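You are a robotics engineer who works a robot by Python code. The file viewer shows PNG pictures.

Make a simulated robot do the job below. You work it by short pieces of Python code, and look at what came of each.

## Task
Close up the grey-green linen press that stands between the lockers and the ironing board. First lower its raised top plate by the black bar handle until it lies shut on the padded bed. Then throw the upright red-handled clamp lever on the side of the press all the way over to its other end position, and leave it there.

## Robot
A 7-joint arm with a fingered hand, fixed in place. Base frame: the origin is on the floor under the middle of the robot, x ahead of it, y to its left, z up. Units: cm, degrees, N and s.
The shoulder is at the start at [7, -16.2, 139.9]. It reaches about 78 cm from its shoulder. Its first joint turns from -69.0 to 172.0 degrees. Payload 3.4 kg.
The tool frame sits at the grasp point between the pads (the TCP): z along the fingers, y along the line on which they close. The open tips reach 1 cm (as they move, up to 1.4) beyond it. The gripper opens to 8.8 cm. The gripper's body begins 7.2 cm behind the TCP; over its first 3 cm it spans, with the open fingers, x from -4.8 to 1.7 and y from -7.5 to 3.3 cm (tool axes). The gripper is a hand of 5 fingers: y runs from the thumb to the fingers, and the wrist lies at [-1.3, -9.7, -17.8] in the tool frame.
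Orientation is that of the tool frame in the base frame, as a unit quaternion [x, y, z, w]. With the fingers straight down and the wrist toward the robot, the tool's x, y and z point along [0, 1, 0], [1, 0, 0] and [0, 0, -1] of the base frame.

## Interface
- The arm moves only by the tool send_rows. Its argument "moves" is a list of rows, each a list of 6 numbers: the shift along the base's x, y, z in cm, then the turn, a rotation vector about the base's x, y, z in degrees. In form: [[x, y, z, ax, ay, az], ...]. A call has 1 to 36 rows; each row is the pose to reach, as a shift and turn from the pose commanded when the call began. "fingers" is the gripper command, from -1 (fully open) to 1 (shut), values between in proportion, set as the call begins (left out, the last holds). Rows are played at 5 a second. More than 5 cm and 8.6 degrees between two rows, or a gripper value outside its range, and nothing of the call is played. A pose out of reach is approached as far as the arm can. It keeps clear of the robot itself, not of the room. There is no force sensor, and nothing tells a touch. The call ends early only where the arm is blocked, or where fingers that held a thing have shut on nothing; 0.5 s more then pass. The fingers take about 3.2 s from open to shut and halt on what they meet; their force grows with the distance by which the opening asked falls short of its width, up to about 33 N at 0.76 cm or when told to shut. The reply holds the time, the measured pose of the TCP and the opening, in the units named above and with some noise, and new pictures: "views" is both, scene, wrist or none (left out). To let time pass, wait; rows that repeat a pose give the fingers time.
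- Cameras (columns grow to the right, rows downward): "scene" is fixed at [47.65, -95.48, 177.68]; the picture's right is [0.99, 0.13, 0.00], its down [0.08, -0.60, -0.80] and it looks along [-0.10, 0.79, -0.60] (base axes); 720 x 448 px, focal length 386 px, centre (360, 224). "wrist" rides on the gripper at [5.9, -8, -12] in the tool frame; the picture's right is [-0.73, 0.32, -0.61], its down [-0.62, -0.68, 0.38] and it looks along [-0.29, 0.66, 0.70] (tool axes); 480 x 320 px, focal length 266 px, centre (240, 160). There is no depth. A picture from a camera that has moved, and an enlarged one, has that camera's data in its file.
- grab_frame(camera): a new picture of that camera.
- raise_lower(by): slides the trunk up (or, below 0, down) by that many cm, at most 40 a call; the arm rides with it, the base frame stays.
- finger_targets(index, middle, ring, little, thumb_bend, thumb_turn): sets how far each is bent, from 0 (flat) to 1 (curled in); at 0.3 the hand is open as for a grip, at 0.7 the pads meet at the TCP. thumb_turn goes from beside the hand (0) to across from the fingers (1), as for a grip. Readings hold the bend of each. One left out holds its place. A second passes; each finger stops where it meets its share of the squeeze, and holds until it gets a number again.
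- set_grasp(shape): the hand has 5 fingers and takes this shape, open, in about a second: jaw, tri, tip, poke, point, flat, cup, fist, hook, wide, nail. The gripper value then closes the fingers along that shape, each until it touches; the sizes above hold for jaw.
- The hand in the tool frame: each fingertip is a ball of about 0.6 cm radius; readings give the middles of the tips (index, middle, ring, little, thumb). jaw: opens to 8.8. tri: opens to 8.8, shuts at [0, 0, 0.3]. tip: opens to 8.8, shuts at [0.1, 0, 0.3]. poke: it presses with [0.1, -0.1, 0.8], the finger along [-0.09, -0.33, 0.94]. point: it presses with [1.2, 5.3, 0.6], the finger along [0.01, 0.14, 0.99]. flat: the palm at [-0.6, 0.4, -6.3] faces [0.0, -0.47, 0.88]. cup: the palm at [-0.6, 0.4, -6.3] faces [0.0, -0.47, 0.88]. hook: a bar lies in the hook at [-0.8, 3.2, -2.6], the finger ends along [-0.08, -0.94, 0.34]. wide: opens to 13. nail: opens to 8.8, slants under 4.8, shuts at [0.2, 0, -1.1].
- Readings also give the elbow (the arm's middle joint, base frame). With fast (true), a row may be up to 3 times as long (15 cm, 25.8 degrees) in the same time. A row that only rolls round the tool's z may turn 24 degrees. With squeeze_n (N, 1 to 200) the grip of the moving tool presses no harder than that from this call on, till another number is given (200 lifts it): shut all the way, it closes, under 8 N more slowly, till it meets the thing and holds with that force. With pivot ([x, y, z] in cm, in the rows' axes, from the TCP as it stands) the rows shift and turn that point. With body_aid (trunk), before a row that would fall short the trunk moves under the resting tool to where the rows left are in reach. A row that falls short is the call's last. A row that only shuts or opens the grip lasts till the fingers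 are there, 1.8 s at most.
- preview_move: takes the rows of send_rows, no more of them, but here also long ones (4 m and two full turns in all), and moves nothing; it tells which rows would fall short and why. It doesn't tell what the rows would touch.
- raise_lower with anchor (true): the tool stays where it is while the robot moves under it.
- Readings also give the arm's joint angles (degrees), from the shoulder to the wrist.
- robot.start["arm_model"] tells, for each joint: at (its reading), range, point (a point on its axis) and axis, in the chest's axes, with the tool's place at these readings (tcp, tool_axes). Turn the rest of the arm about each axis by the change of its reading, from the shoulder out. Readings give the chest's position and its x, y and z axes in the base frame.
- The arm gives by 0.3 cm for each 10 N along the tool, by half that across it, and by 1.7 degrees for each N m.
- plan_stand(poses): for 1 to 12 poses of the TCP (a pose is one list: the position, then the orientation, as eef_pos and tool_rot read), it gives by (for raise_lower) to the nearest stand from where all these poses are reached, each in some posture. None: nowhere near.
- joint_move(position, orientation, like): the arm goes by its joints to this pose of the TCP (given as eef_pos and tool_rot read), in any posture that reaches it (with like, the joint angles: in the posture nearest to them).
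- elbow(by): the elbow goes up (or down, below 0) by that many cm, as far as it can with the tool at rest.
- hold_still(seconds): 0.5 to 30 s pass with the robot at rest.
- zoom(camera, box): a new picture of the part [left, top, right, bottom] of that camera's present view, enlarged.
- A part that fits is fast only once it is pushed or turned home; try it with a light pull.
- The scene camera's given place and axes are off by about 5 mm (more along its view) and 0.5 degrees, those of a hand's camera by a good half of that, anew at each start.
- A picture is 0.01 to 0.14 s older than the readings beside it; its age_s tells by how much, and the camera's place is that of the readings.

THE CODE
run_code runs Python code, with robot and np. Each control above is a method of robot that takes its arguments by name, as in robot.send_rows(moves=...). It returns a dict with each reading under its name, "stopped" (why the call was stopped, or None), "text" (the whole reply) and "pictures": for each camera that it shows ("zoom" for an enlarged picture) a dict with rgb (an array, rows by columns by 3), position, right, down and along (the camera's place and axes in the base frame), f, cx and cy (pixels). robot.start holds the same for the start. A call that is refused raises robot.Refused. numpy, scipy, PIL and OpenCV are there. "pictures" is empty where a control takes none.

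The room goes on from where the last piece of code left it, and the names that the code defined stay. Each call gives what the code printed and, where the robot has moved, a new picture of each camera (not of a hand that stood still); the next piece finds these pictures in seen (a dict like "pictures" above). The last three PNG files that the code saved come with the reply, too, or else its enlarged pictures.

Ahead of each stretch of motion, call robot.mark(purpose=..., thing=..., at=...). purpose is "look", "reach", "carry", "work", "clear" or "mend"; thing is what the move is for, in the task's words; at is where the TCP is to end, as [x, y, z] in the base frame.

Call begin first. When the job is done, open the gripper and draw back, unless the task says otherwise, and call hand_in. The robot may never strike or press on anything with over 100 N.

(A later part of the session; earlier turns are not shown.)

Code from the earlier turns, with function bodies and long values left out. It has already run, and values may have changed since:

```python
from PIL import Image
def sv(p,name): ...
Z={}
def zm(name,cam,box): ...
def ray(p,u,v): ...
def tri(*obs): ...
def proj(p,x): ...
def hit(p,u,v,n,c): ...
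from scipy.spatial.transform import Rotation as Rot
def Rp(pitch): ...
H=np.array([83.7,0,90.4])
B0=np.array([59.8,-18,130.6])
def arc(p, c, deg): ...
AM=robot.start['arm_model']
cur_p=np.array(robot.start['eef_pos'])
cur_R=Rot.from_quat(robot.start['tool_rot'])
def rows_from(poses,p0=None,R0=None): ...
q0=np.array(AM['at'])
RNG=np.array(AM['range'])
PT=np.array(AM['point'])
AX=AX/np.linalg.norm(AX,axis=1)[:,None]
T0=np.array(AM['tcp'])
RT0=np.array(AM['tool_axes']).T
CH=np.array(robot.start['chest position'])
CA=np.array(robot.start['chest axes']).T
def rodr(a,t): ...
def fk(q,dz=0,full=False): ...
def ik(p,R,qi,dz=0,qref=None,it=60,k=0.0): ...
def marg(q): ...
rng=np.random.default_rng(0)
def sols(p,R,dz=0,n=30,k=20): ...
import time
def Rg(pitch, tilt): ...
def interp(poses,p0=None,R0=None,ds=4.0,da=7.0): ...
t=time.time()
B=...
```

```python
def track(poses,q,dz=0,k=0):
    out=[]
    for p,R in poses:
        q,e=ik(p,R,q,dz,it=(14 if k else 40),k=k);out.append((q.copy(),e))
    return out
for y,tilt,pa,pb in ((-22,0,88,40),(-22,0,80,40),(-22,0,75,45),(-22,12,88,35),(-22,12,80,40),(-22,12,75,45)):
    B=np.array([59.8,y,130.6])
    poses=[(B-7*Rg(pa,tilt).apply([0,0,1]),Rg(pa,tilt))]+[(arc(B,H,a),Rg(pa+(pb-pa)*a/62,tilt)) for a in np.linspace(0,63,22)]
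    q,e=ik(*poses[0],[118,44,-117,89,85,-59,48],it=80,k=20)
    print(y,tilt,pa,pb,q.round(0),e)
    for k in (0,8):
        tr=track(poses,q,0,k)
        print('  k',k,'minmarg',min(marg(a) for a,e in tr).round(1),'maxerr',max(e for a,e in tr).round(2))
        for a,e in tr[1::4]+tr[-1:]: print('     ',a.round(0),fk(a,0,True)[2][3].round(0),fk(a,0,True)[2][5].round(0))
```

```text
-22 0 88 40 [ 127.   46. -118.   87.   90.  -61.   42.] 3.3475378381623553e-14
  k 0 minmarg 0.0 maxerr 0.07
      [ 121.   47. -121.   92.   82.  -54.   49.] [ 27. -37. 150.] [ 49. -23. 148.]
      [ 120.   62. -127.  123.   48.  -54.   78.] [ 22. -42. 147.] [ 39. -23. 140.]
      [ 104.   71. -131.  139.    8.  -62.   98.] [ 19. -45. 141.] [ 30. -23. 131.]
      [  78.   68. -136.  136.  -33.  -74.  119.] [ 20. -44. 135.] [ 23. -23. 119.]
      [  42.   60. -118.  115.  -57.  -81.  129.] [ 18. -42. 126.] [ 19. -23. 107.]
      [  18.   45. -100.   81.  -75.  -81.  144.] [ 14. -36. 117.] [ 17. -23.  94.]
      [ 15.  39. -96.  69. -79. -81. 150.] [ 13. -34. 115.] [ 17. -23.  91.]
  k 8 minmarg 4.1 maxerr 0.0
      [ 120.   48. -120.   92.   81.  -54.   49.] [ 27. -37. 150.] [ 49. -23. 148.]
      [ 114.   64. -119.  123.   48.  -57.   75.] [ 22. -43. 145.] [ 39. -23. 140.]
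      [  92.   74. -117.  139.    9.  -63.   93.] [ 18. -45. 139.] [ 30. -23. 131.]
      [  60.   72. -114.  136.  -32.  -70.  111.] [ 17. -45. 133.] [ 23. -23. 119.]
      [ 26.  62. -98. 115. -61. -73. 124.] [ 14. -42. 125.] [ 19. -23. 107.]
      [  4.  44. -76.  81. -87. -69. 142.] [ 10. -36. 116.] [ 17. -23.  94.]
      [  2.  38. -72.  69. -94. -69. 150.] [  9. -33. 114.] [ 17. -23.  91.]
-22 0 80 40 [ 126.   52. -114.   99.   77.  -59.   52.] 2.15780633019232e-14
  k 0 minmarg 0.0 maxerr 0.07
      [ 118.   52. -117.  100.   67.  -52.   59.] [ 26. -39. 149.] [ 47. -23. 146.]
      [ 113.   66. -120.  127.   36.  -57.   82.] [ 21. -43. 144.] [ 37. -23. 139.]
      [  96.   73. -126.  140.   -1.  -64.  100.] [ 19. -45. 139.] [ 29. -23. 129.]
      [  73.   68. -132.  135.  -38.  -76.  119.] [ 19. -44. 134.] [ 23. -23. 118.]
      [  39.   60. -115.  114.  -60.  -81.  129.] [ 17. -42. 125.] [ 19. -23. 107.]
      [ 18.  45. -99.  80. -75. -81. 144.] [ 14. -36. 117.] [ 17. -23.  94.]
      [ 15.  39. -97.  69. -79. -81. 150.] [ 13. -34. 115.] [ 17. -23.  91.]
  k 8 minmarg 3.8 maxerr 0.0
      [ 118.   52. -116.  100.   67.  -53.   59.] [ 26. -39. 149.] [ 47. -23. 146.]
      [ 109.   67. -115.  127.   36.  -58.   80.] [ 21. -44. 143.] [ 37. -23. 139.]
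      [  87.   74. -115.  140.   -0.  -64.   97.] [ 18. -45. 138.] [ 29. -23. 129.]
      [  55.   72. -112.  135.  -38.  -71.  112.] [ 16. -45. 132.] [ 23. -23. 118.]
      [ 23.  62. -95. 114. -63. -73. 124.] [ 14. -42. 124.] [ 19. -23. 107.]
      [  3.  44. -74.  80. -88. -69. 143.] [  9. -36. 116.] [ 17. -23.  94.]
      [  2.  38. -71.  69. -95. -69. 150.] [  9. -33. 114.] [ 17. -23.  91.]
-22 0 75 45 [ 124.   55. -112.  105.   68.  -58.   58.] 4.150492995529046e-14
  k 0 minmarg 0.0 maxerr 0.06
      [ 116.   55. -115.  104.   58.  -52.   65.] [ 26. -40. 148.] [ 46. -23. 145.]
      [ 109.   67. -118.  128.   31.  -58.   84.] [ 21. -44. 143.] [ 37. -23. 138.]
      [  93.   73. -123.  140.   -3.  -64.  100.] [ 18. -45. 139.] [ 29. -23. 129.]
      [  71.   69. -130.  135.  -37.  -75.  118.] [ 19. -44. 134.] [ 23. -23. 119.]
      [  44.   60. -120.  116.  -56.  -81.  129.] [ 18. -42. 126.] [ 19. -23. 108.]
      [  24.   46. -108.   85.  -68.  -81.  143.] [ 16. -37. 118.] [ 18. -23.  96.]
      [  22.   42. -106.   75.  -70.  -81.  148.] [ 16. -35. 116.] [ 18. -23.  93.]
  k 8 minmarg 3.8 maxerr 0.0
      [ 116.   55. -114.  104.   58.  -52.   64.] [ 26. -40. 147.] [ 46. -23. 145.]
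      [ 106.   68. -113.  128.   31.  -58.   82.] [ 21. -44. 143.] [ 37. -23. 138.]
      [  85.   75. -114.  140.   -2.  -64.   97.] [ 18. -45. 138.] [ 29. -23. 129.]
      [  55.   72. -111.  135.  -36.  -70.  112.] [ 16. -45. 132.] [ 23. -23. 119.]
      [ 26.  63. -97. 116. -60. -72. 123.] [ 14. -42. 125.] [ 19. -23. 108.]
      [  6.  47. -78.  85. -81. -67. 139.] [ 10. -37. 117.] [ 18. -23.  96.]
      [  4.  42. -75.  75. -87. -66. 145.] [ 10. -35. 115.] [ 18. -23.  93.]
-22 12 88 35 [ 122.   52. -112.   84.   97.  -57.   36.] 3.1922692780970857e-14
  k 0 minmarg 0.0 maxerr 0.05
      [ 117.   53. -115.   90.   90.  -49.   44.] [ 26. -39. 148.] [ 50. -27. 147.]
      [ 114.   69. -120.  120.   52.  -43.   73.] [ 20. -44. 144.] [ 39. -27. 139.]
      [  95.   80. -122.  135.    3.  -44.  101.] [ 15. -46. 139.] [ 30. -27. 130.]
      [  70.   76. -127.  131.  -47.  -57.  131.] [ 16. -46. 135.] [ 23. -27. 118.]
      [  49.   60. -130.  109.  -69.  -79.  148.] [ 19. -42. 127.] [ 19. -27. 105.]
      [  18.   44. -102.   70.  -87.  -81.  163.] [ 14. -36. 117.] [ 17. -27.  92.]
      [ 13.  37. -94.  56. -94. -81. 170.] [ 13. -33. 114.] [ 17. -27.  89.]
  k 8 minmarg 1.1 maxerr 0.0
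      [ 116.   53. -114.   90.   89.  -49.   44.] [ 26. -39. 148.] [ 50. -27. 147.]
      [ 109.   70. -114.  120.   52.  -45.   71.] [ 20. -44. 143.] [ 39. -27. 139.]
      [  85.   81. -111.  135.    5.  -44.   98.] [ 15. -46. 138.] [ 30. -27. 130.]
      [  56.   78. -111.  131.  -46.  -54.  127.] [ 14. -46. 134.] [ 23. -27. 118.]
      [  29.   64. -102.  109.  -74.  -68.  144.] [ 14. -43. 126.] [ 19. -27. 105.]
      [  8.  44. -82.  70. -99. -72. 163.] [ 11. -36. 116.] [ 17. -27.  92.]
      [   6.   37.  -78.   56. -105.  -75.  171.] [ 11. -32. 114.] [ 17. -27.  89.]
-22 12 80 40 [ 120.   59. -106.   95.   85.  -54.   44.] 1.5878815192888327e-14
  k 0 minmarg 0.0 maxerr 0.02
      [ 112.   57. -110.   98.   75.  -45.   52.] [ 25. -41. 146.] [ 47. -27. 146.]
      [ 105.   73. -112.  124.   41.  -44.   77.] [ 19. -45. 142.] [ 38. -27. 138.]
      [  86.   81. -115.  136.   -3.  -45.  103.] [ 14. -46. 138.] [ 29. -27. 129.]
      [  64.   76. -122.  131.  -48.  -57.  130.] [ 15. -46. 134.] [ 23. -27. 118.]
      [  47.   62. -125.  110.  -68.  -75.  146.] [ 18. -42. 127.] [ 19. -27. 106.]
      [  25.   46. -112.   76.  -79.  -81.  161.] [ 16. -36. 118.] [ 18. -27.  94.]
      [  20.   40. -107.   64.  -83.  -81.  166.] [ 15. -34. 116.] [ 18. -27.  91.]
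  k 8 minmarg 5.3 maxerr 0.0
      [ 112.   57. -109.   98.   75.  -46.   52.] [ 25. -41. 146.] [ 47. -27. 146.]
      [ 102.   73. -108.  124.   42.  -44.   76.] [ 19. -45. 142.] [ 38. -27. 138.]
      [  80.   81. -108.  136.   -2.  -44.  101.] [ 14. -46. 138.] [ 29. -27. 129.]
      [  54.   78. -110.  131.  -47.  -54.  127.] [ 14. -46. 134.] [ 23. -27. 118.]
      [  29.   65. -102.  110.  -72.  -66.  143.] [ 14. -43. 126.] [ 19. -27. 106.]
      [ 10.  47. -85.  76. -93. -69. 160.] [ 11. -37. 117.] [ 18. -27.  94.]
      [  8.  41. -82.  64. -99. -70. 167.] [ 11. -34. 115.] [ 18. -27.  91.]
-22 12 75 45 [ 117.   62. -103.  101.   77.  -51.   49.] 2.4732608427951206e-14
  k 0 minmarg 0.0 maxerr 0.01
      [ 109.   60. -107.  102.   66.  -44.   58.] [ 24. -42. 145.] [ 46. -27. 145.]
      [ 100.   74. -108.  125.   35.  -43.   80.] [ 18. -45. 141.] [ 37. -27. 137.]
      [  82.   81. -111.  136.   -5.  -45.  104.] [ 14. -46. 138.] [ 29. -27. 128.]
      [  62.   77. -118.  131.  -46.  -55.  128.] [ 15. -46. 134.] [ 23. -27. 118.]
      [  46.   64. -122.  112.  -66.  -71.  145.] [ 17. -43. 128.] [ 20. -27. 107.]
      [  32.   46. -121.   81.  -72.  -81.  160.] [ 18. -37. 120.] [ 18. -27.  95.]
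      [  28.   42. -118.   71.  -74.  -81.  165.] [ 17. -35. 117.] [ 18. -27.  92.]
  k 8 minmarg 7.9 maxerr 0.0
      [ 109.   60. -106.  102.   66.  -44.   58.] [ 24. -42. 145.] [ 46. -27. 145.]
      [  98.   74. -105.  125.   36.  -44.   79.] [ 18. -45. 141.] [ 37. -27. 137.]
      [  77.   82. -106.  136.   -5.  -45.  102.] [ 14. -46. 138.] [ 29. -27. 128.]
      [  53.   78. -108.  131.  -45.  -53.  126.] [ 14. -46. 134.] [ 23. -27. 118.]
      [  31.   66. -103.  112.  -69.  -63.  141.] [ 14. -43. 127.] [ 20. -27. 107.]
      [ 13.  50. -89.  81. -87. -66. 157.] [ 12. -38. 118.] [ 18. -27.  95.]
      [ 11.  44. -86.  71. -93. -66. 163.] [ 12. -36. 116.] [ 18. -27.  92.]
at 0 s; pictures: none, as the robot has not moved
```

```python
TILT=8;PA=84;YG=-22.5
B=np.array([59.8,YG,130.6]);Rgr=Rg(PA,TILT)
pre=B-9*Rgr.apply([0,0,1])
qpre,e=ik(pre,Rgr,[112,60,-102,89,85,-59,48],it=80,k=10)
print(pre,qpre,e)
for s in np.linspace(0,1,11):
    q=q0+(qpre-q0)*s;p,Rm,pts,_=fk(q,0,True);print(round(s,1),p,Rm[:,2],Rm[:,1],pts[3].round(0),pts[5].round(0))
```

```text
[ 58.87 -23.75 139.46] [ 125.65   53.28 -111.5    89.12   91.21  -58.61   39.82] 3.382541637313381e-14
0.0 [ 23.14 -31.98 150.77] [ 0. -0. -1.] [1. 0. 0.] [ -8. -38. 155.] [ 13. -33. 169.]
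0.1 [ 25.59 -34.88 149.25] [ 0.08  0.17 -0.98] [ 1.   -0.04  0.07] [ -7. -42. 151.] [ 15. -39. 166.]
0.2 [ 28.82 -36.78 147.19] [ 0.12  0.31 -0.94] [ 0.99 -0.08  0.1 ] [ -4. -44. 147.] [ 17. -43. 163.]
0.3 [ 32.75 -37.45 144.93] [ 0.14  0.43 -0.89] [ 0.99 -0.09  0.11] [ -1. -46. 144.] [ 21. -45. 159.]
0.4 [ 37.12 -36.84 142.78] [ 0.13  0.5  -0.86] [ 0.99 -0.09  0.09] [  3. -47. 142.] [ 25. -46. 156.]
0.5 [ 41.6  -35.09 140.95] [ 0.1   0.54 -0.84] [ 0.99 -0.07  0.07] [  7. -47. 141.] [ 30. -45. 154.]
0.6 [ 45.9  -32.54 139.56] [ 0.07  0.53 -0.84] [ 1.   -0.04  0.05] [ 12. -47. 141.] [ 35. -43. 153.]
0.7 [ 49.8  -29.65 138.62] [ 0.04  0.49 -0.87] [ 1.   -0.02  0.04] [ 16. -46. 143.] [ 39. -39. 153.]
0.8 [ 53.22 -26.93 138.19] [ 0.04  0.41 -0.91] [ 1.   -0.    0.04] [ 20. -44. 145.] [ 43. -35. 153.]
0.9 [ 56.22 -24.85 138.39] [ 0.06  0.29 -0.95] [1.   0.   0.06] [ 23. -42. 148.] [ 46. -31. 154.]
1.0 [ 58.87 -23.75 139.46] [ 0.1   0.14 -0.98] [0.99 0.   0.1 ] [ 24. -39. 151.] [ 47. -27. 156.]
at 0 s; pictures: none, as the robot has not moved
```

```python
def upd(r,show=True):
    global cur_p,cur_R,last
    last=r;cur_p=np.array(r['eef_pos']);cur_R=Rot.from_quat(r['tool_rot'])
    if show: print(r['text'])
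    return r
robot.mark(purpose='reach',thing='black bar handle of the top plate',at=[59.9,-22.4,129.8])
r=upd(robot.joint_move(position=[float(v) for v in pre],orientation=[float(v) for v in Rgr.as_quat()],like=[float(v) for v in qpre]))
```

```text
clock: 3.8
eef_pos: [58.94, -23.77, 139.38]
tool_rot: [0.703, 0.706, 0.086, -0.015]
finger_gap: 8.77
shape: jaw
bend: [0.3, 0.3, 0.3, 0.3, 0.3, 0.97]
fingertips: [[0.5, 4.93, 0.17], [-0.95, 5.09, 0.35], [-2.37, 4.99, -0.04], [-3.64, 4.76, -1.59], [-0.03, -5.05, 0.1]]
joint angles: [122.1, 53.5, -106.2, 88.9, 89.1, -61.2, 40.1]
elbow: [24.73, -39.4, 150.18]
trunk travel left (down, up): [-88.6, 5.4]
chest position: [0.18, -0.2, 139.98]
chest axes: [[1.0, 0.0, -0.0008], [0.0, 1.0, 0.0019], [0.0008, -0.0019, 1.0]]
at 4 s; pictures: scene, wrist
```

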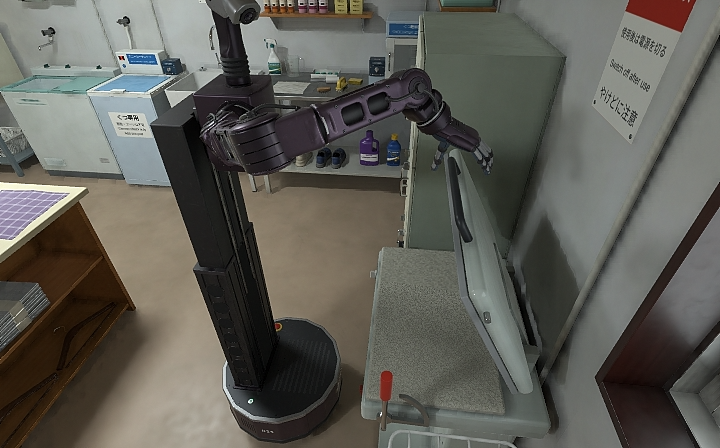

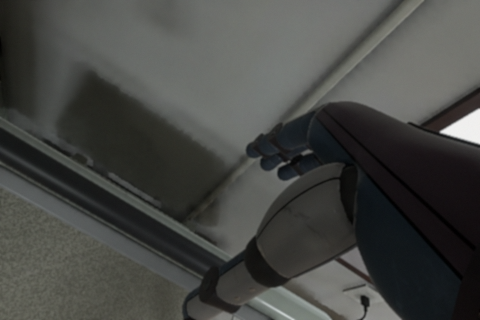

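```python
import cv2
Z['w1']=seen['wrist'];Z['s1']=seen['scene']
def overlay(p,pts=(),lines=(),name='ov.png',sc=2,gamma=0.7):
    if isinstance(p,str):p=Z[p]
    im=(255*(np.asarray(p['rgb'])/255.)**gamma).astype(np.uint8);im=cv2.resize(im,None,fx=sc,fy=sc,interpolation=cv2.INTER_CUBIC)
    f=lambda x:tuple(int(round(v)) for v in proj(p,x)*sc)
    for x in pts: cv2.circle(im,f(x),3,(255,255,0),1)
    for a,b in lines: cv2.line(im,f(a),f(b),(0,255,0),1)
    Image.fromarray(im).save(name)
def tips(r=None):
    r=r or last;return np.array(r['eef_pos'])+Rot.from_quat(r['tool_rot']).apply(r['fingertips'])
bar=[([59.83,-29.9,130.58],[59.75,-10,130.58])]
overlay('w1',tips(),bar,'ov1.png')
zm('s_pre','scene',[410,120,530,250])
overlay('s_pre',tips(),bar,'ov2.png',sc=1.5)
PB=42
G=B+0.8*Rgr.apply([0,0,1])
def gpose(a,H=H,B=B):
    R=Rg(PA+(PB-PA)*a/62,TILT);return arc(B,H,a)+0.8*R.apply([0,0,1]),R
poses=interp([gpose(0)])+[gpose(a) for a in np.linspace(3,63,21)]
print(robot.preview_move(moves=rows_from(poses))['text'])
```

```text
s_pre (448, 720, 3) 1331.3 -19.1 358.4
every row is in reach
fingertips at the last pose, as now bent (base frame): [[40.9, -21.8, 90.5], [41.2, -23.2, 90.4], [41.1, -24.6, 90.5], [39.9, -26.1, 91.3], [34.3, -22.4, 83.1]]
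at 4 s; pictures: scene, wrist, ov1.png, s_pre.png, ov2.png
```

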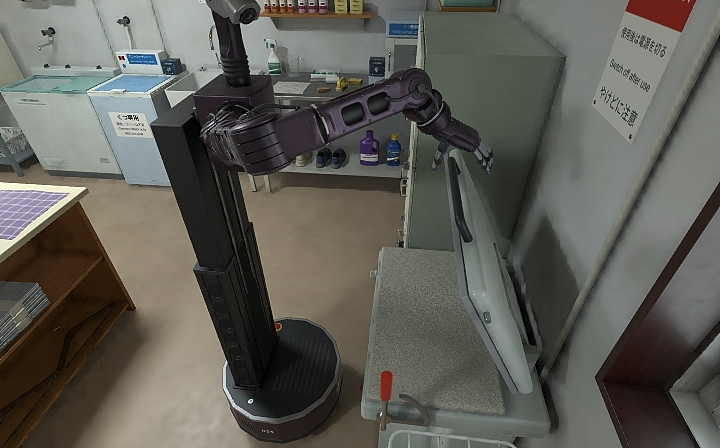

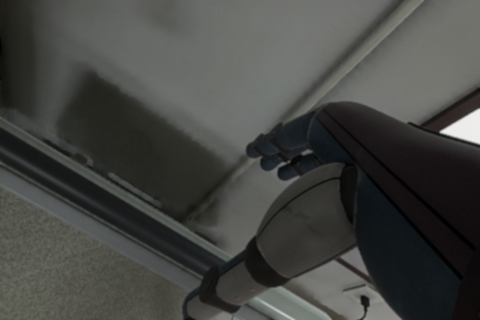

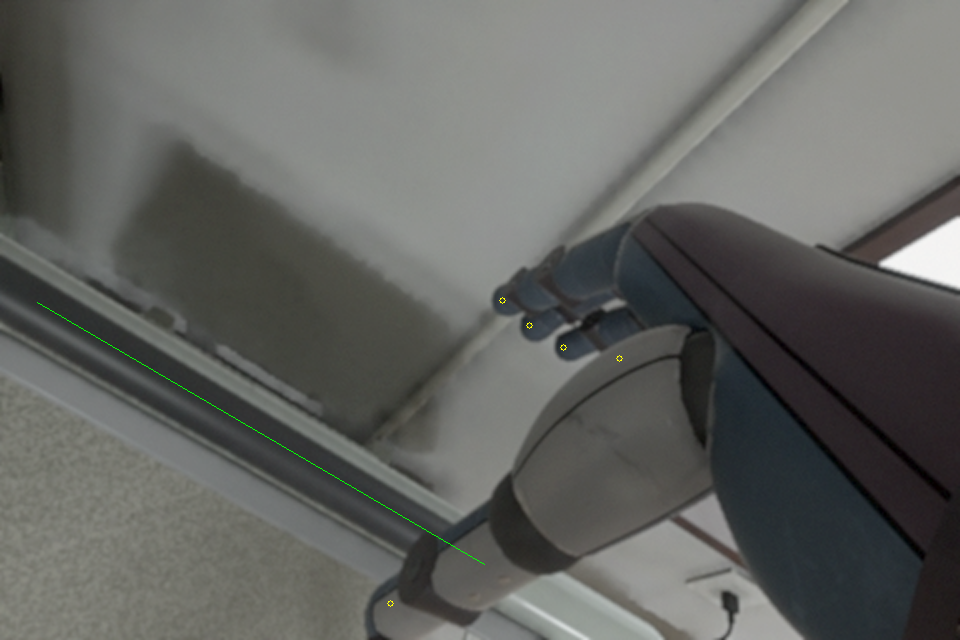

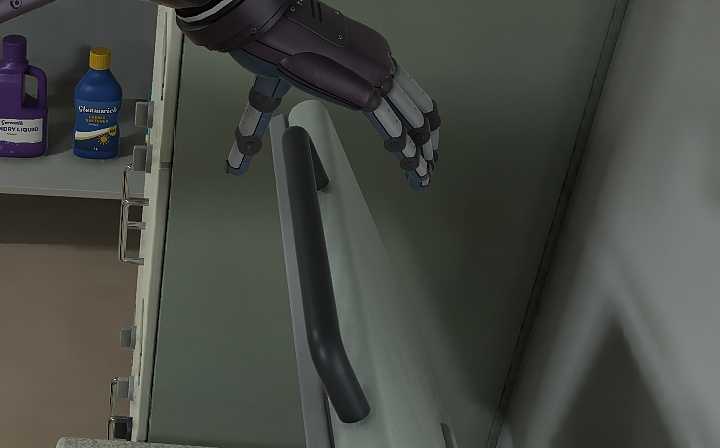

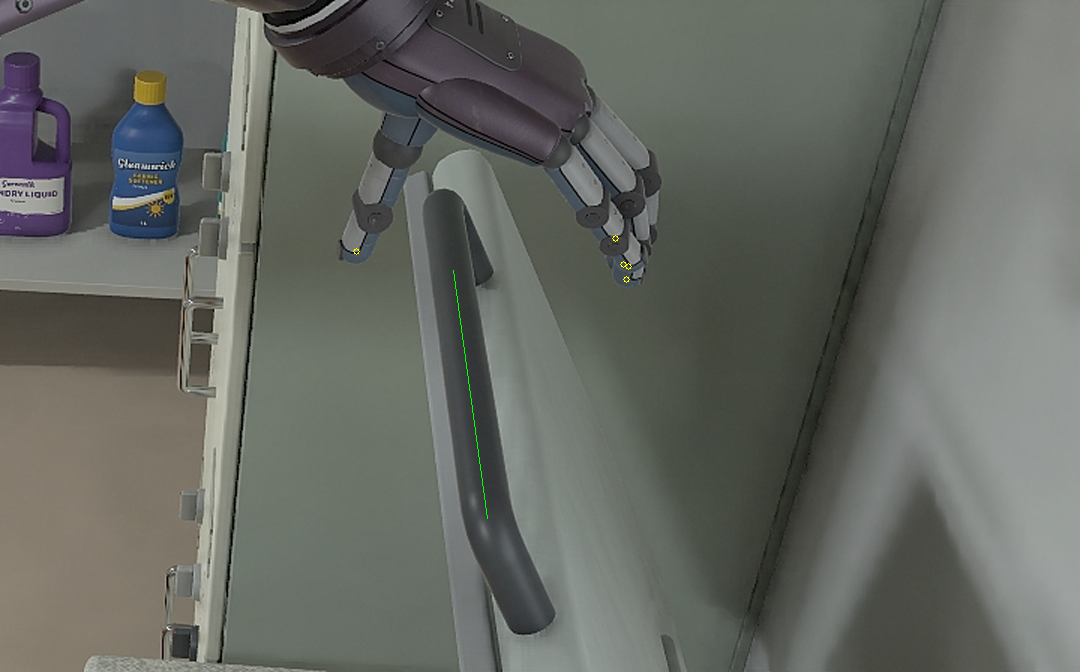

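```python
DEP=1.0
def gpose(a,H=H,B=B):
    R=Rg(PA+(PB-PA)*a/62,TILT);return arc(B,H,a)+DEP*R.apply([0,0,1]),R
cmd_p=pre.copy();cmd_R=Rgr
def go(poses,show=True,**kw):
    global cmd_p,cmd_R
    r=upd(robot.send_rows(moves=rows_from(poses,cmd_p,cmd_R),**kw),show)
    if r['stopped'] is None: cmd_p,cmd_R=np.array(poses[-1][0]),poses[-1][1]
    else: print('STOPPED',r['stopped']);cmd_p,cmd_R=cur_p.copy(),cur_R
    print('err',cur_p-poses[-1][0],np.degrees((cur_R*poses[-1][1].inv()).as_rotvec()))
    return r
G=gpose(0)[0]
go([(pre+(G-pre)*s,Rgr) for s in (0.2,0.48,0.75,0.92,1)],fingers=-0.3,show=False)
go([(G,Rgr)],fingers=1)
```

```text
err [0.03 0.   0.01] [ 0.21  0.24 -0.15]
clock: 7.8
eef_pos: [59.82, -22.31, 129.09]
tool_rot: [0.702, 0.707, 0.085, -0.018]
finger_gap: 0.68
shape: jaw
bend: [0.69, 0.71, 0.7, 0.65, 0.65, 1.0]
fingertips: [[0.44, 0.78, 0.23], [-0.81, 0.52, 0.18], [-2.32, 0.65, 0.07], [-3.63, 1.29, -0.97], [0.1, -0.78, 0.13]]
joint angles: [112.4, 54.4, -111.0, 95.3, 77.1, -49.8, 50.4]
elbow: [25.97, -39.85, 146.76]
joints allow a turn about the tool's z of: [90.0, -80.0]
trunk travel left (down, up): [-88.6, 5.4]
chest position: [0.24, -0.39, 139.98]
chest axes: [[1.0, -0.0001, -0.0023], [0.0001, 1.0, 0.0027], [0.0023, -0.0027, 1.0]]
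err [-0.08  0.05 -0.53] [0.36 0.55 0.04]
at 8 s; pictures: scene, wrist
```

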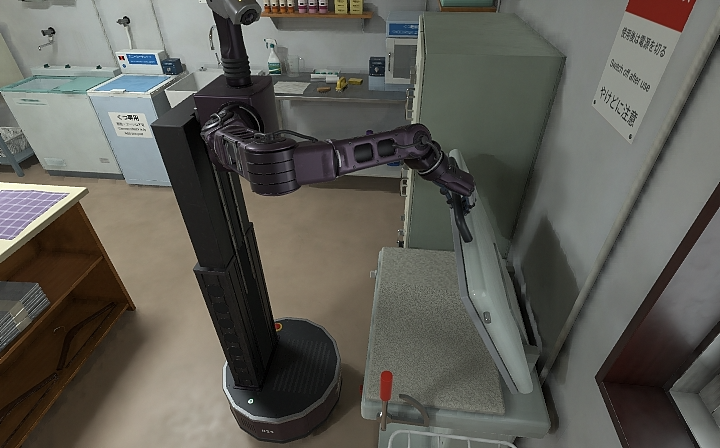

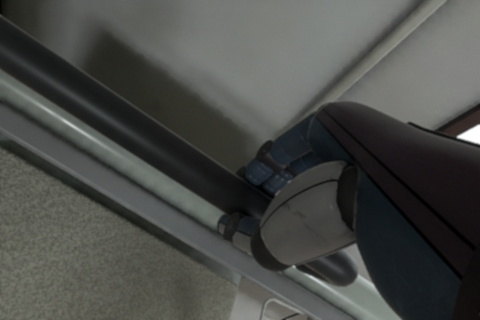

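```python
Z['w2']=seen['wrist']
zm('s_grip','scene',[425,160,505,250])
overlay('s_grip',tips(),bar,'ov2.png',sc=1.5)
zm('s_pin0','scene',[450,275,530,350])
overlay('w2',tips(),bar,'ov1.png')
```

```text
s_grip (448, 720, 3) 1923.0 -162.7 318.6
s_pin0 (448, 720, 3) 2307.6 -416.5 -304.6
at 8 s; pictures: ov2.png, s_pin0.png, ov1.png
```

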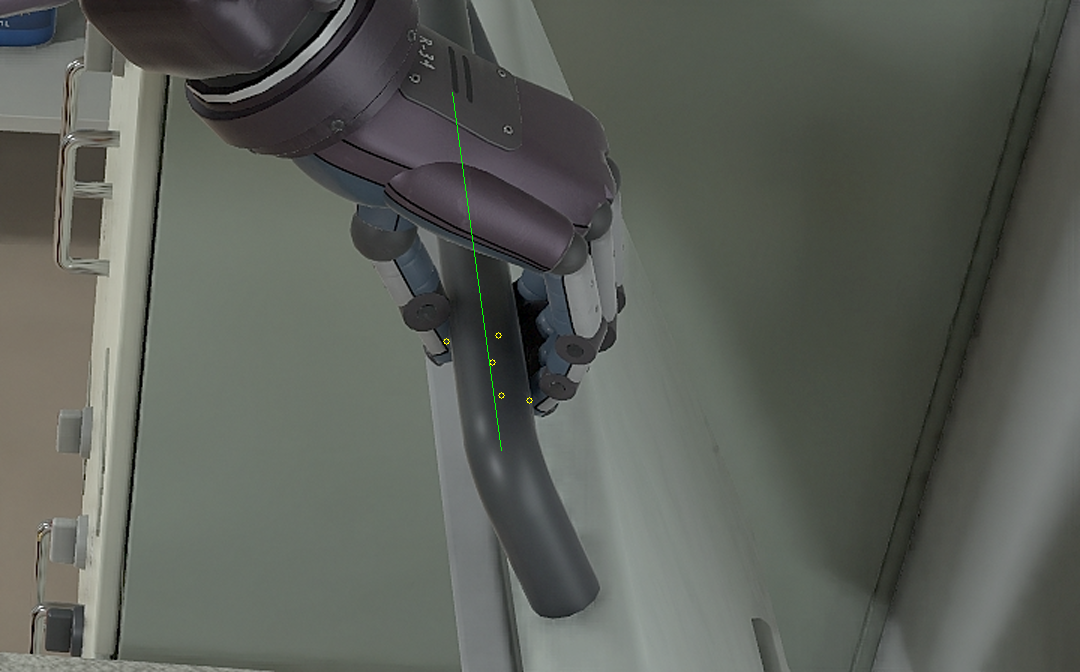

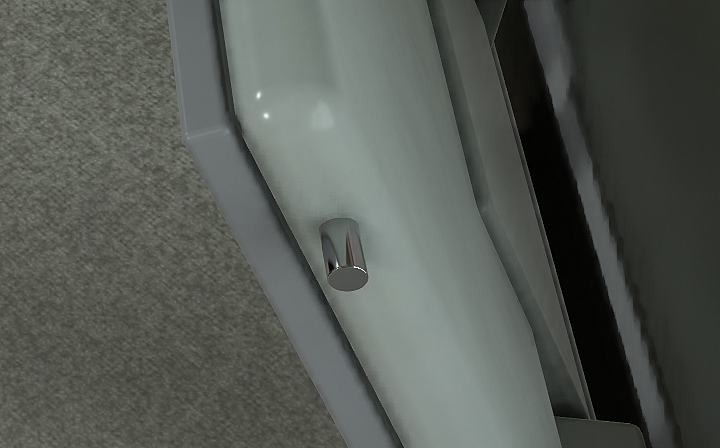

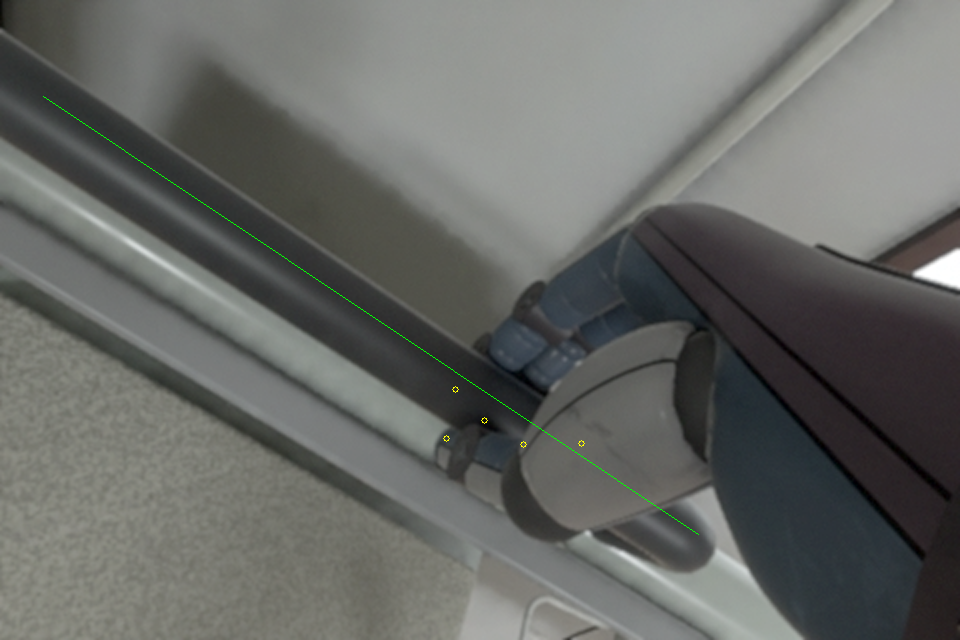

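```python
DEP=1.6
robot.mark(purpose='work',thing='top plate of the linen press, by the black bar handle',at=[float(v) for v in gpose(62)[0]])
go([gpose(a) for a in (1,3,5.5,8.5,11.5,14.5,17.5,20.5,23.5,26.5,29.5,32,34,35)])
zm('s_pin1','scene',[380,260,540,420])
```

```text
clock: 11.0
eef_pos: [41.94, -22.32, 108.61]
tool_rot: [0.667, 0.696, 0.231, 0.132]
finger_gap: 0.39
shape: jaw
bend: [0.71, 0.74, 0.72, 0.7, 0.68, 1.0]
fingertips: [[0.46, 0.5, 0.13], [-0.77, -0.09, -0.17], [-2.26, 0.08, -0.2], [-3.54, 0.83, -1.07], [0.11, -0.08, -0.07]]
joint angles: [65.5, 74.6, -118.3, 130.9, -36.3, -56.8, 121.1]
elbow: [16.18, -45.56, 133.91]
joints allow a turn about the tool's z of: [30.0, -50.0]
trunk travel left (down, up): [-88.6, 5.4]
chest position: [0.03, -0.37, 139.87]
chest axes: [[1.0, -0.0001, -0.0005], [0.0001, 1.0, 0.0029], [0.0005, -0.0029, 1.0]]
err [ 0.09 -0.04  0.36] [ 0.21 -0.13  0.36]
s_pin1 (448, 720, 3) 1081.7 80.0 -100.8
at 11 s; pictures: scene, wrist, s_pin1.png
```

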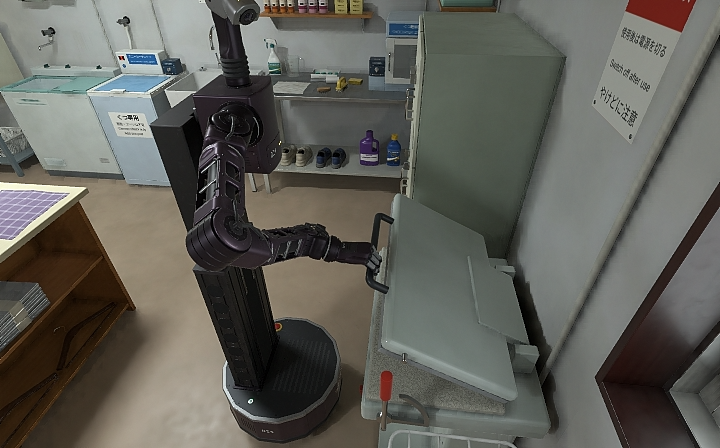

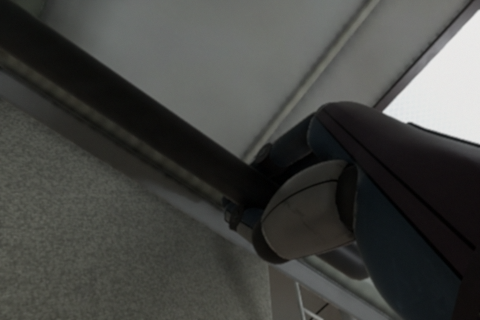

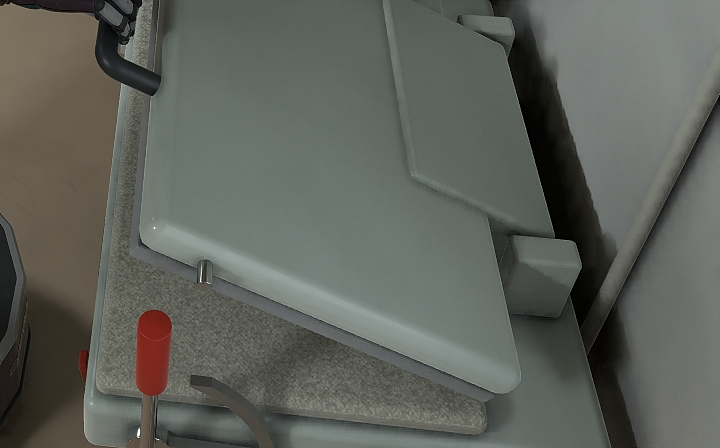

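```python
Z['w3']=seen['wrist']
zm('s_a','scene',[365,320,455,390]);zm('s_b','scene',[470,350,560,425]);zm('s_c','scene',[340,205,430,300])
```

```text
s_a (448, 720, 3) 2472.4 40.0 -614.4
s_b (448, 720, 3) 2307.6 -565.9 -752.6
s_c (448, 720, 3) 1821.8 242.1 89.6
at 11 s; pictures: s_a.png, s_b.png, s_c.png
```

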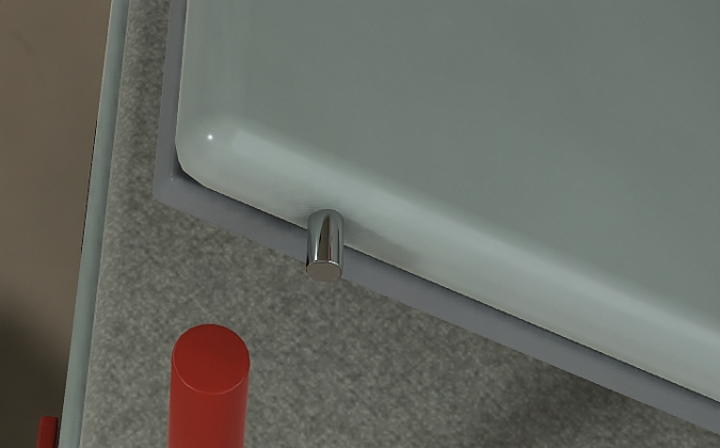

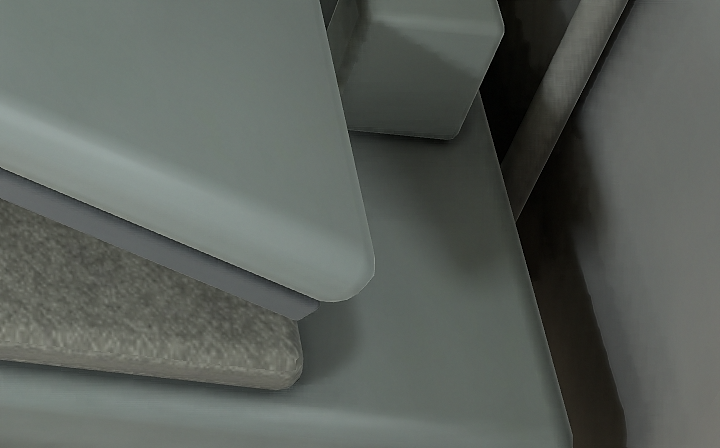

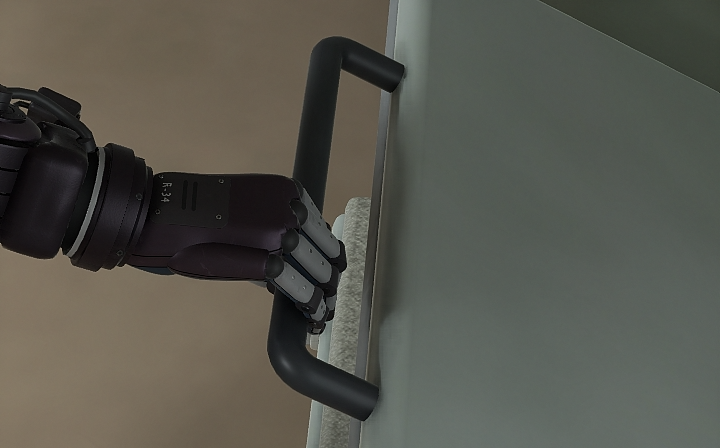

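```python
for yy in (-45.0,-45.4):
    A=np.array([hit('s_pin0',187,139,[0,1,0],yy),hit('s_h2',288,416,[0,1,0],yy),hit('s_pin0',348,278,[0,1,0],yy-2.6)])[:,[0,2]]
    Bq=np.array([hit('s_a',153,199,[0,1,0],yy),hit('s_b',297,321,[0,1,0],yy),hit('s_a',324,271,[0,1,0],yy-2.6)])[:,[0,2]]
    ang=lambda P:np.degrees(np.arctan2(P[0,1]-P[1,1],P[1,0]-P[0,0]))
    a0,a1=ang(A),ang(Bq);th=np.radians(a0-a1)
    R2=np.array([[np.cos(th),-np.sin(th)],[np.sin(th),np.cos(th)]])
    c=[np.linalg.solve(np.eye(2)-R2,b-R2@a) for a,b in zip(A,Bq)]
    print(yy,A.ravel(),Bq.ravel(),a0,a1,c,np.linalg.norm(A[0]-A[1]),np.linalg.norm(Bq[0]-Bq[1]))
    cc=np.mean(c[:2],0);Hn=np.array([cc[0],0,cc[1]])
    print(' closed',[arc(np.array([a[0],0,a[1]]),Hn,a0) for a in A],'bar',arc(np.array([59.75,-22.5,130.35]),Hn,a0),'bar now',arc(np.array([59.75,-22.5,130.35]),Hn,a0-a1))
    print(' pad',hit('s_b',299,358,[0,1,0],yy),hit('s_b',0,338,[0,1,0],yy),hit('s_b',285,389,[0,1,0],yy),hit('s_b',0,359,[0,1,0],yy))
    bn=arc(np.array([59.75,-22.5,130.35]),Hn,a0-a1);print(' in tool',cur_R.inv().apply(bn-cur_p))
bl=[([bn[0],-29,bn[2]],[bn[0],-4,bn[2]])]
overlay('s_c',tips(),bl,'ov2.png',sc=1.5)
overlay('w3',tips(),[([bn[0],-29,bn[2]],[bn[0],-12,bn[2]])],'ov1.png',gamma=0.5)
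```

```text
-45.0 [ 59.95 123.8   75.91  94.14  64.96 121.17] [ 45.06 104.81  75.16  89.83  50.89 105.67] 61.71418521427635 26.45194490588773 [array([82.39, 90.87]), array([82.33, 90.81]), array([82.31, 91.28])] 33.68168020995263 33.63015447457604
 closed [array([42.71,  0.  , 86.73]), array([76.4 ,  0.  , 86.73]), array([47.41,  0.  , 89.9 ])] bar [ 36.85 -22.5   89.66] bar now [ 41.09 -22.5  110.05]
 pad [ 75.83 -45.    87.14] [ 64.32 -45.    85.89] [ 75.82 -45.    84.67] [ 64.56 -45.    84.27]
 in tool [ 0.07 -0.02 -1.68]
-45.4 [ 59.85 124.23  75.69  94.8   64.82 121.64] [ 45.08 105.38  74.95  90.52  50.86 106.27] 61.71418521427636 26.451944905887753 [array([82.11, 91.56]), array([82.05, 91.5 ]), array([82.02, 92.  ])] 33.414788924612296 33.3636714755699
 closed [array([42.75,  0.  , 87.45]), array([76.17,  0.  , 87.45]), array([47.39,  0.  , 90.6 ])] bar [ 37.32 -22.5   90.26] bar now [ 41.44 -22.5  110.33]
 pad [ 75.61 -45.4   87.86] [ 64.19 -45.4   86.62] [ 75.6 -45.4  85.4] [ 64.43 -45.4   85.01]
 in tool [ 0.07  0.42 -1.75]
at 11 s; pictures: ov2.png, ov1.png
```

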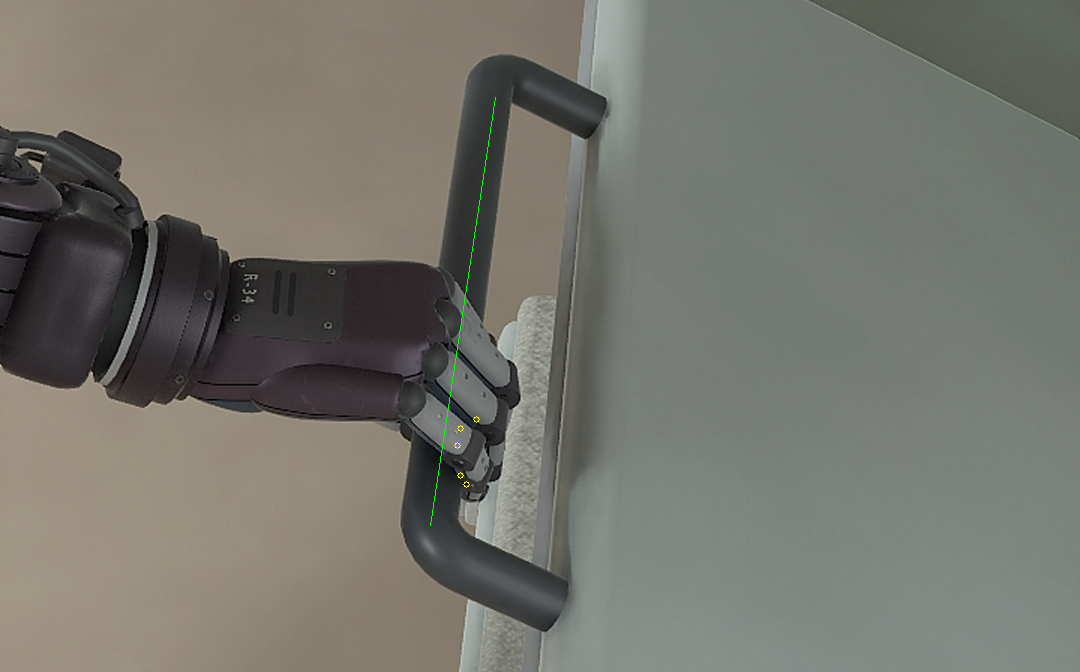

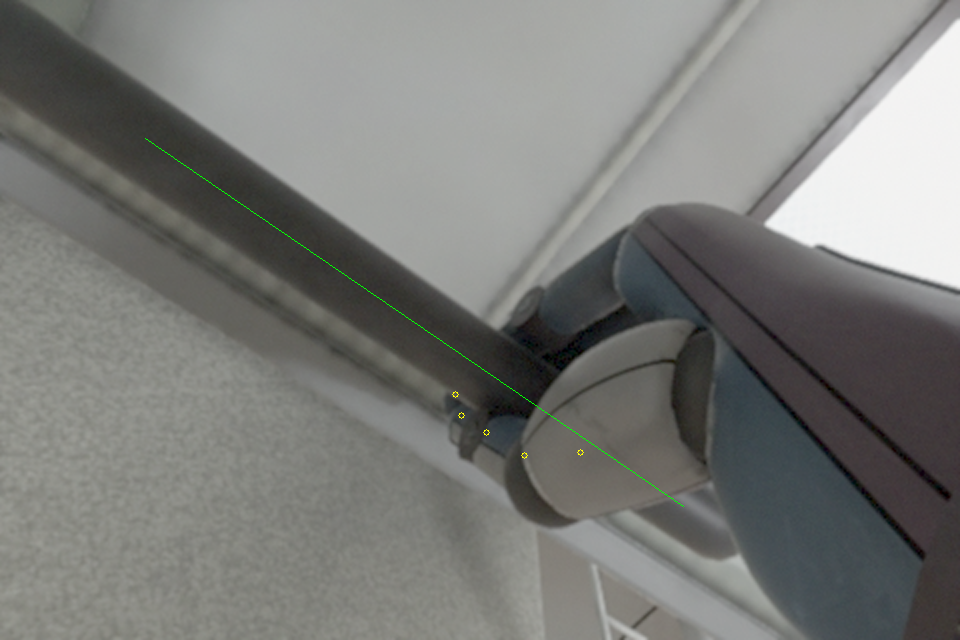

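```python
H2=np.array([82.4,0,90.8]);B1=np.array([41.05,-22.5,110.0]);P1=PA+(PB-PA)*35/62
def gpose2(a,dep=1.7):
    R=Rg(P1+(42-P1)*a/27.5,TILT);return arc(B1,H2,a)+dep*R.apply([0,0,1]),R
print(gpose2(0)[0],cmd_p,cur_p,gpose2(27.5)[0],arc(B1,H2,27.5))
rest=[gpose2(a) for a in (1.5,3.5,6,9,12,15,18,20.5,22.5,24,25.2,26.1,26.8,27.4)]
print(robot.preview_move(moves=rows_from(rest,cmd_p,cmd_R))['text'])
qc=track(rest,last['joint angles'],0,4)[-1][0];print(qc)
LP=np.array([47.5,-49.2,80.5])
def lpose(a,psi,tau,r=19,off=0):
    R=Rot.from_rotvec([0,-np.radians(a),0])*Rot.from_rotvec([0,0,np.radians(psi)])*Rg(90+off,-tau)
    return arc(LP+[0,0,r],LP,a)+0.8*R.apply([0,0,1]),R
res=[];t=time.time()
for dz in (-10,-20,-30):
  for psi in (-60,-40,-20,0,20):
    for tau in (-20,0,25,50):
        g=lpose(0,psi,tau);back=(rest[-1][0]-7*rest[-1][1].apply([0,0,1]),rest[-1][1])
        q=qc.copy()
        for d in np.linspace(0,dz,5): q,e=ik(*rest[-1],q,d,it=14,k=8)
        tr=track(interp([back,(g[0]+[0,0,7],g[1]),g],*rest[-1],ds=6,da=12),q,dz,8)
        tr2=track([lpose(a,psi,tau) for a in range(0,100,8)],tr[-1][0],dz,8)
        res.append((dz,psi,tau,min(marg(a) for a,e in tr),max(e for a,e in tr),min(marg(a) for a,e in tr2),max(e for a,e in tr2),tr2[0][0],tr2[-1][0]))
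for r in res:
    if r[6]<0.3: print(r[:3],np.round(r[3:7],1),r[7].round(0),r[8].round(0))
print(time.time()-t)
```

```text
[ 41.88 -22.26 108.54] [ 41.85 -22.28 108.25] [ 41.94 -22.32 108.61] [ 38.11 -22.26  87.61] [ 36.86 -22.5   88.74]
every row is in reach
fingertips at the last pose, as now bent (base frame): [[38.5, -21.8, 88.0], [38.0, -23.1, 87.6], [38.3, -24.5, 87.7], [38.2, -25.9, 88.7], [38.0, -22.2, 87.7]]
[ 11.36  42.93 -85.85  69.73 -89.85 -68.85 158.64]
5.67334246635437
at 11 s; pictures: scene, wrist
```

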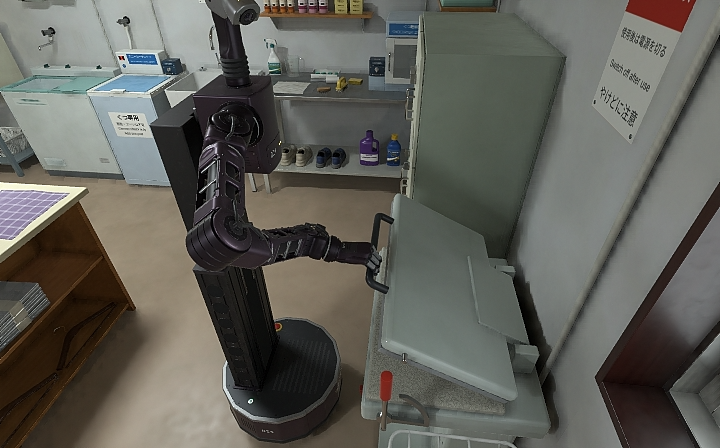

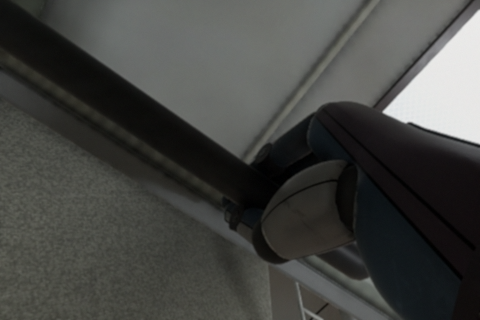

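```python
robot.mark(purpose='work',thing='top plate of the linen press, by the black bar handle',at=[float(v) for v in rest[-1][0]])
go(rest)
zm('s_d','scene',[350,350,470,448]);zm('s_e','scene',[450,350,560,440]);zm('s_f','scene',[310,260,410,370])
```

```text
clock: 14.3
eef_pos: [38.58, -22.27, 87.95]
tool_rot: [0.622, 0.667, 0.33, 0.242]
finger_gap: 0.02
shape: jaw
bend: [0.7, 0.73, 0.73, 0.72, 0.71, 1.0]
fingertips: [[0.6, 0.24, 0.29], [-0.72, -0.26, -0.1], [-2.19, -0.06, -0.22], [-3.47, 0.2, -1.25], [0.13, -0.01, 0.01]]
joint angles: [14.1, 43.3, -89.6, 70.4, -87.4, -69.8, 157.9]
elbow: [12.95, -35.47, 116.15]
joints allow a turn about the tool's z of: [180.0, -250.0]
trunk travel left (down, up): [-88.6, 5.4]
chest position: [0.19, -0.08, 139.94]
chest axes: [[1.0, 0.0001, -0.0012], [-0.0001, 1.0, 0.0014], [0.0012, -0.0014, 1.0]]
err [ 0.48 -0.01  0.26] [-0.32  0.04  0.3 ]
s_d (448, 720, 3) 1766.0 131.4 -576.0
s_e (448, 720, 3) 1923.0 -361.8 -627.2
s_f (448, 720, 3) 1573.3 360.0 -146.6
at 14 s; pictures: scene, wrist, s_d.png, s_e.png, s_f.png
```

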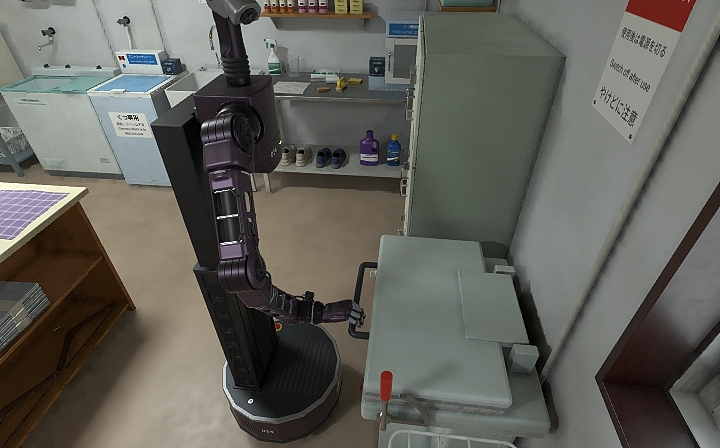

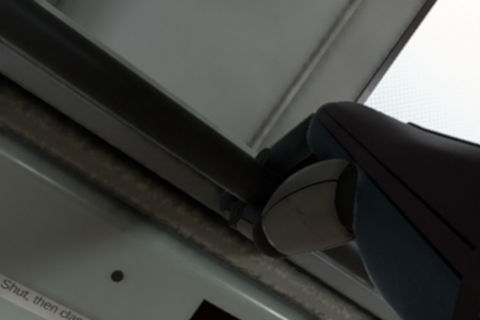

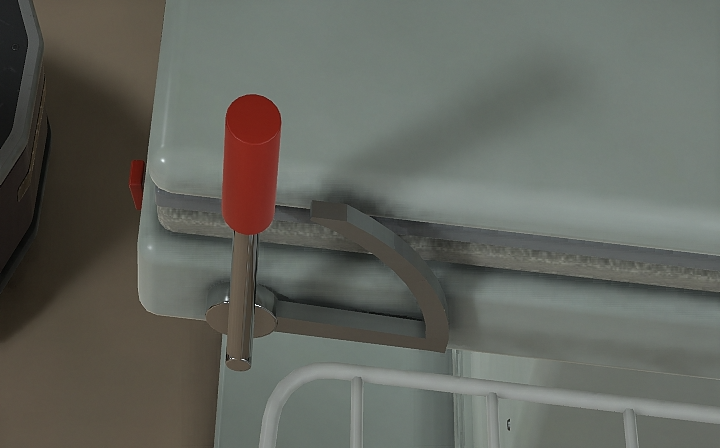

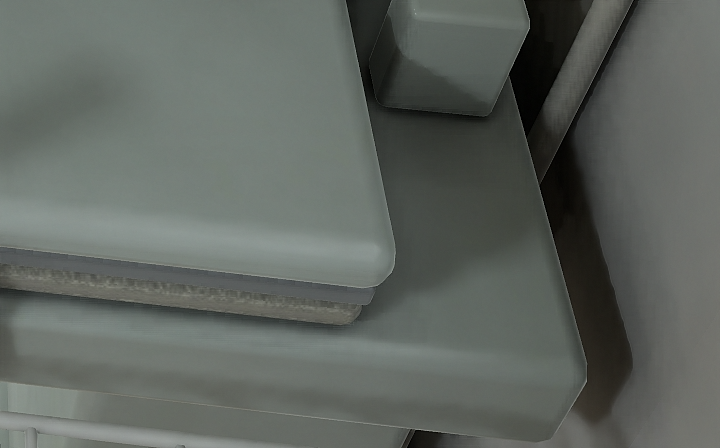

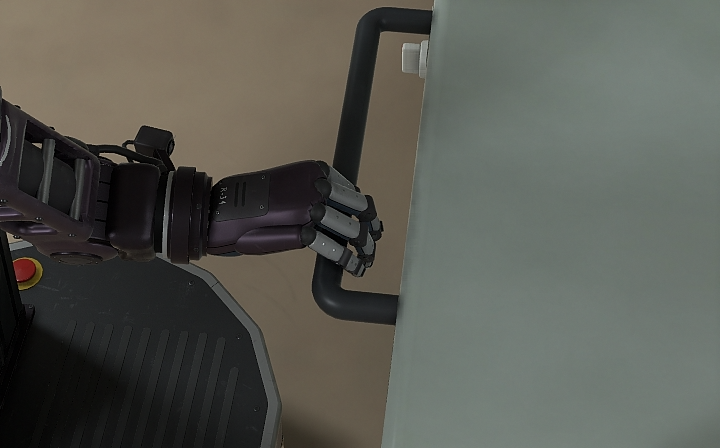

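```python
Z['w4']=seen['wrist']
zm('s_seamF','scene',[355,380,415,417]);zm('s_seamB','scene',[460,390,520,427])
overlay('s_seamF',name='a.png',sc=1.5);overlay('s_seamB',name='b.png',sc=1.5)
overlay('w4',name='c.png',sc=2,gamma=0.45)
```

```text
s_seamF (448, 720, 3) 4635.7 60.0 -1870.0
s_seamB (448, 720, 3) 4635.7 -1200.0 -1990.0
at 14 s; pictures: a.png, b.png, c.png
```

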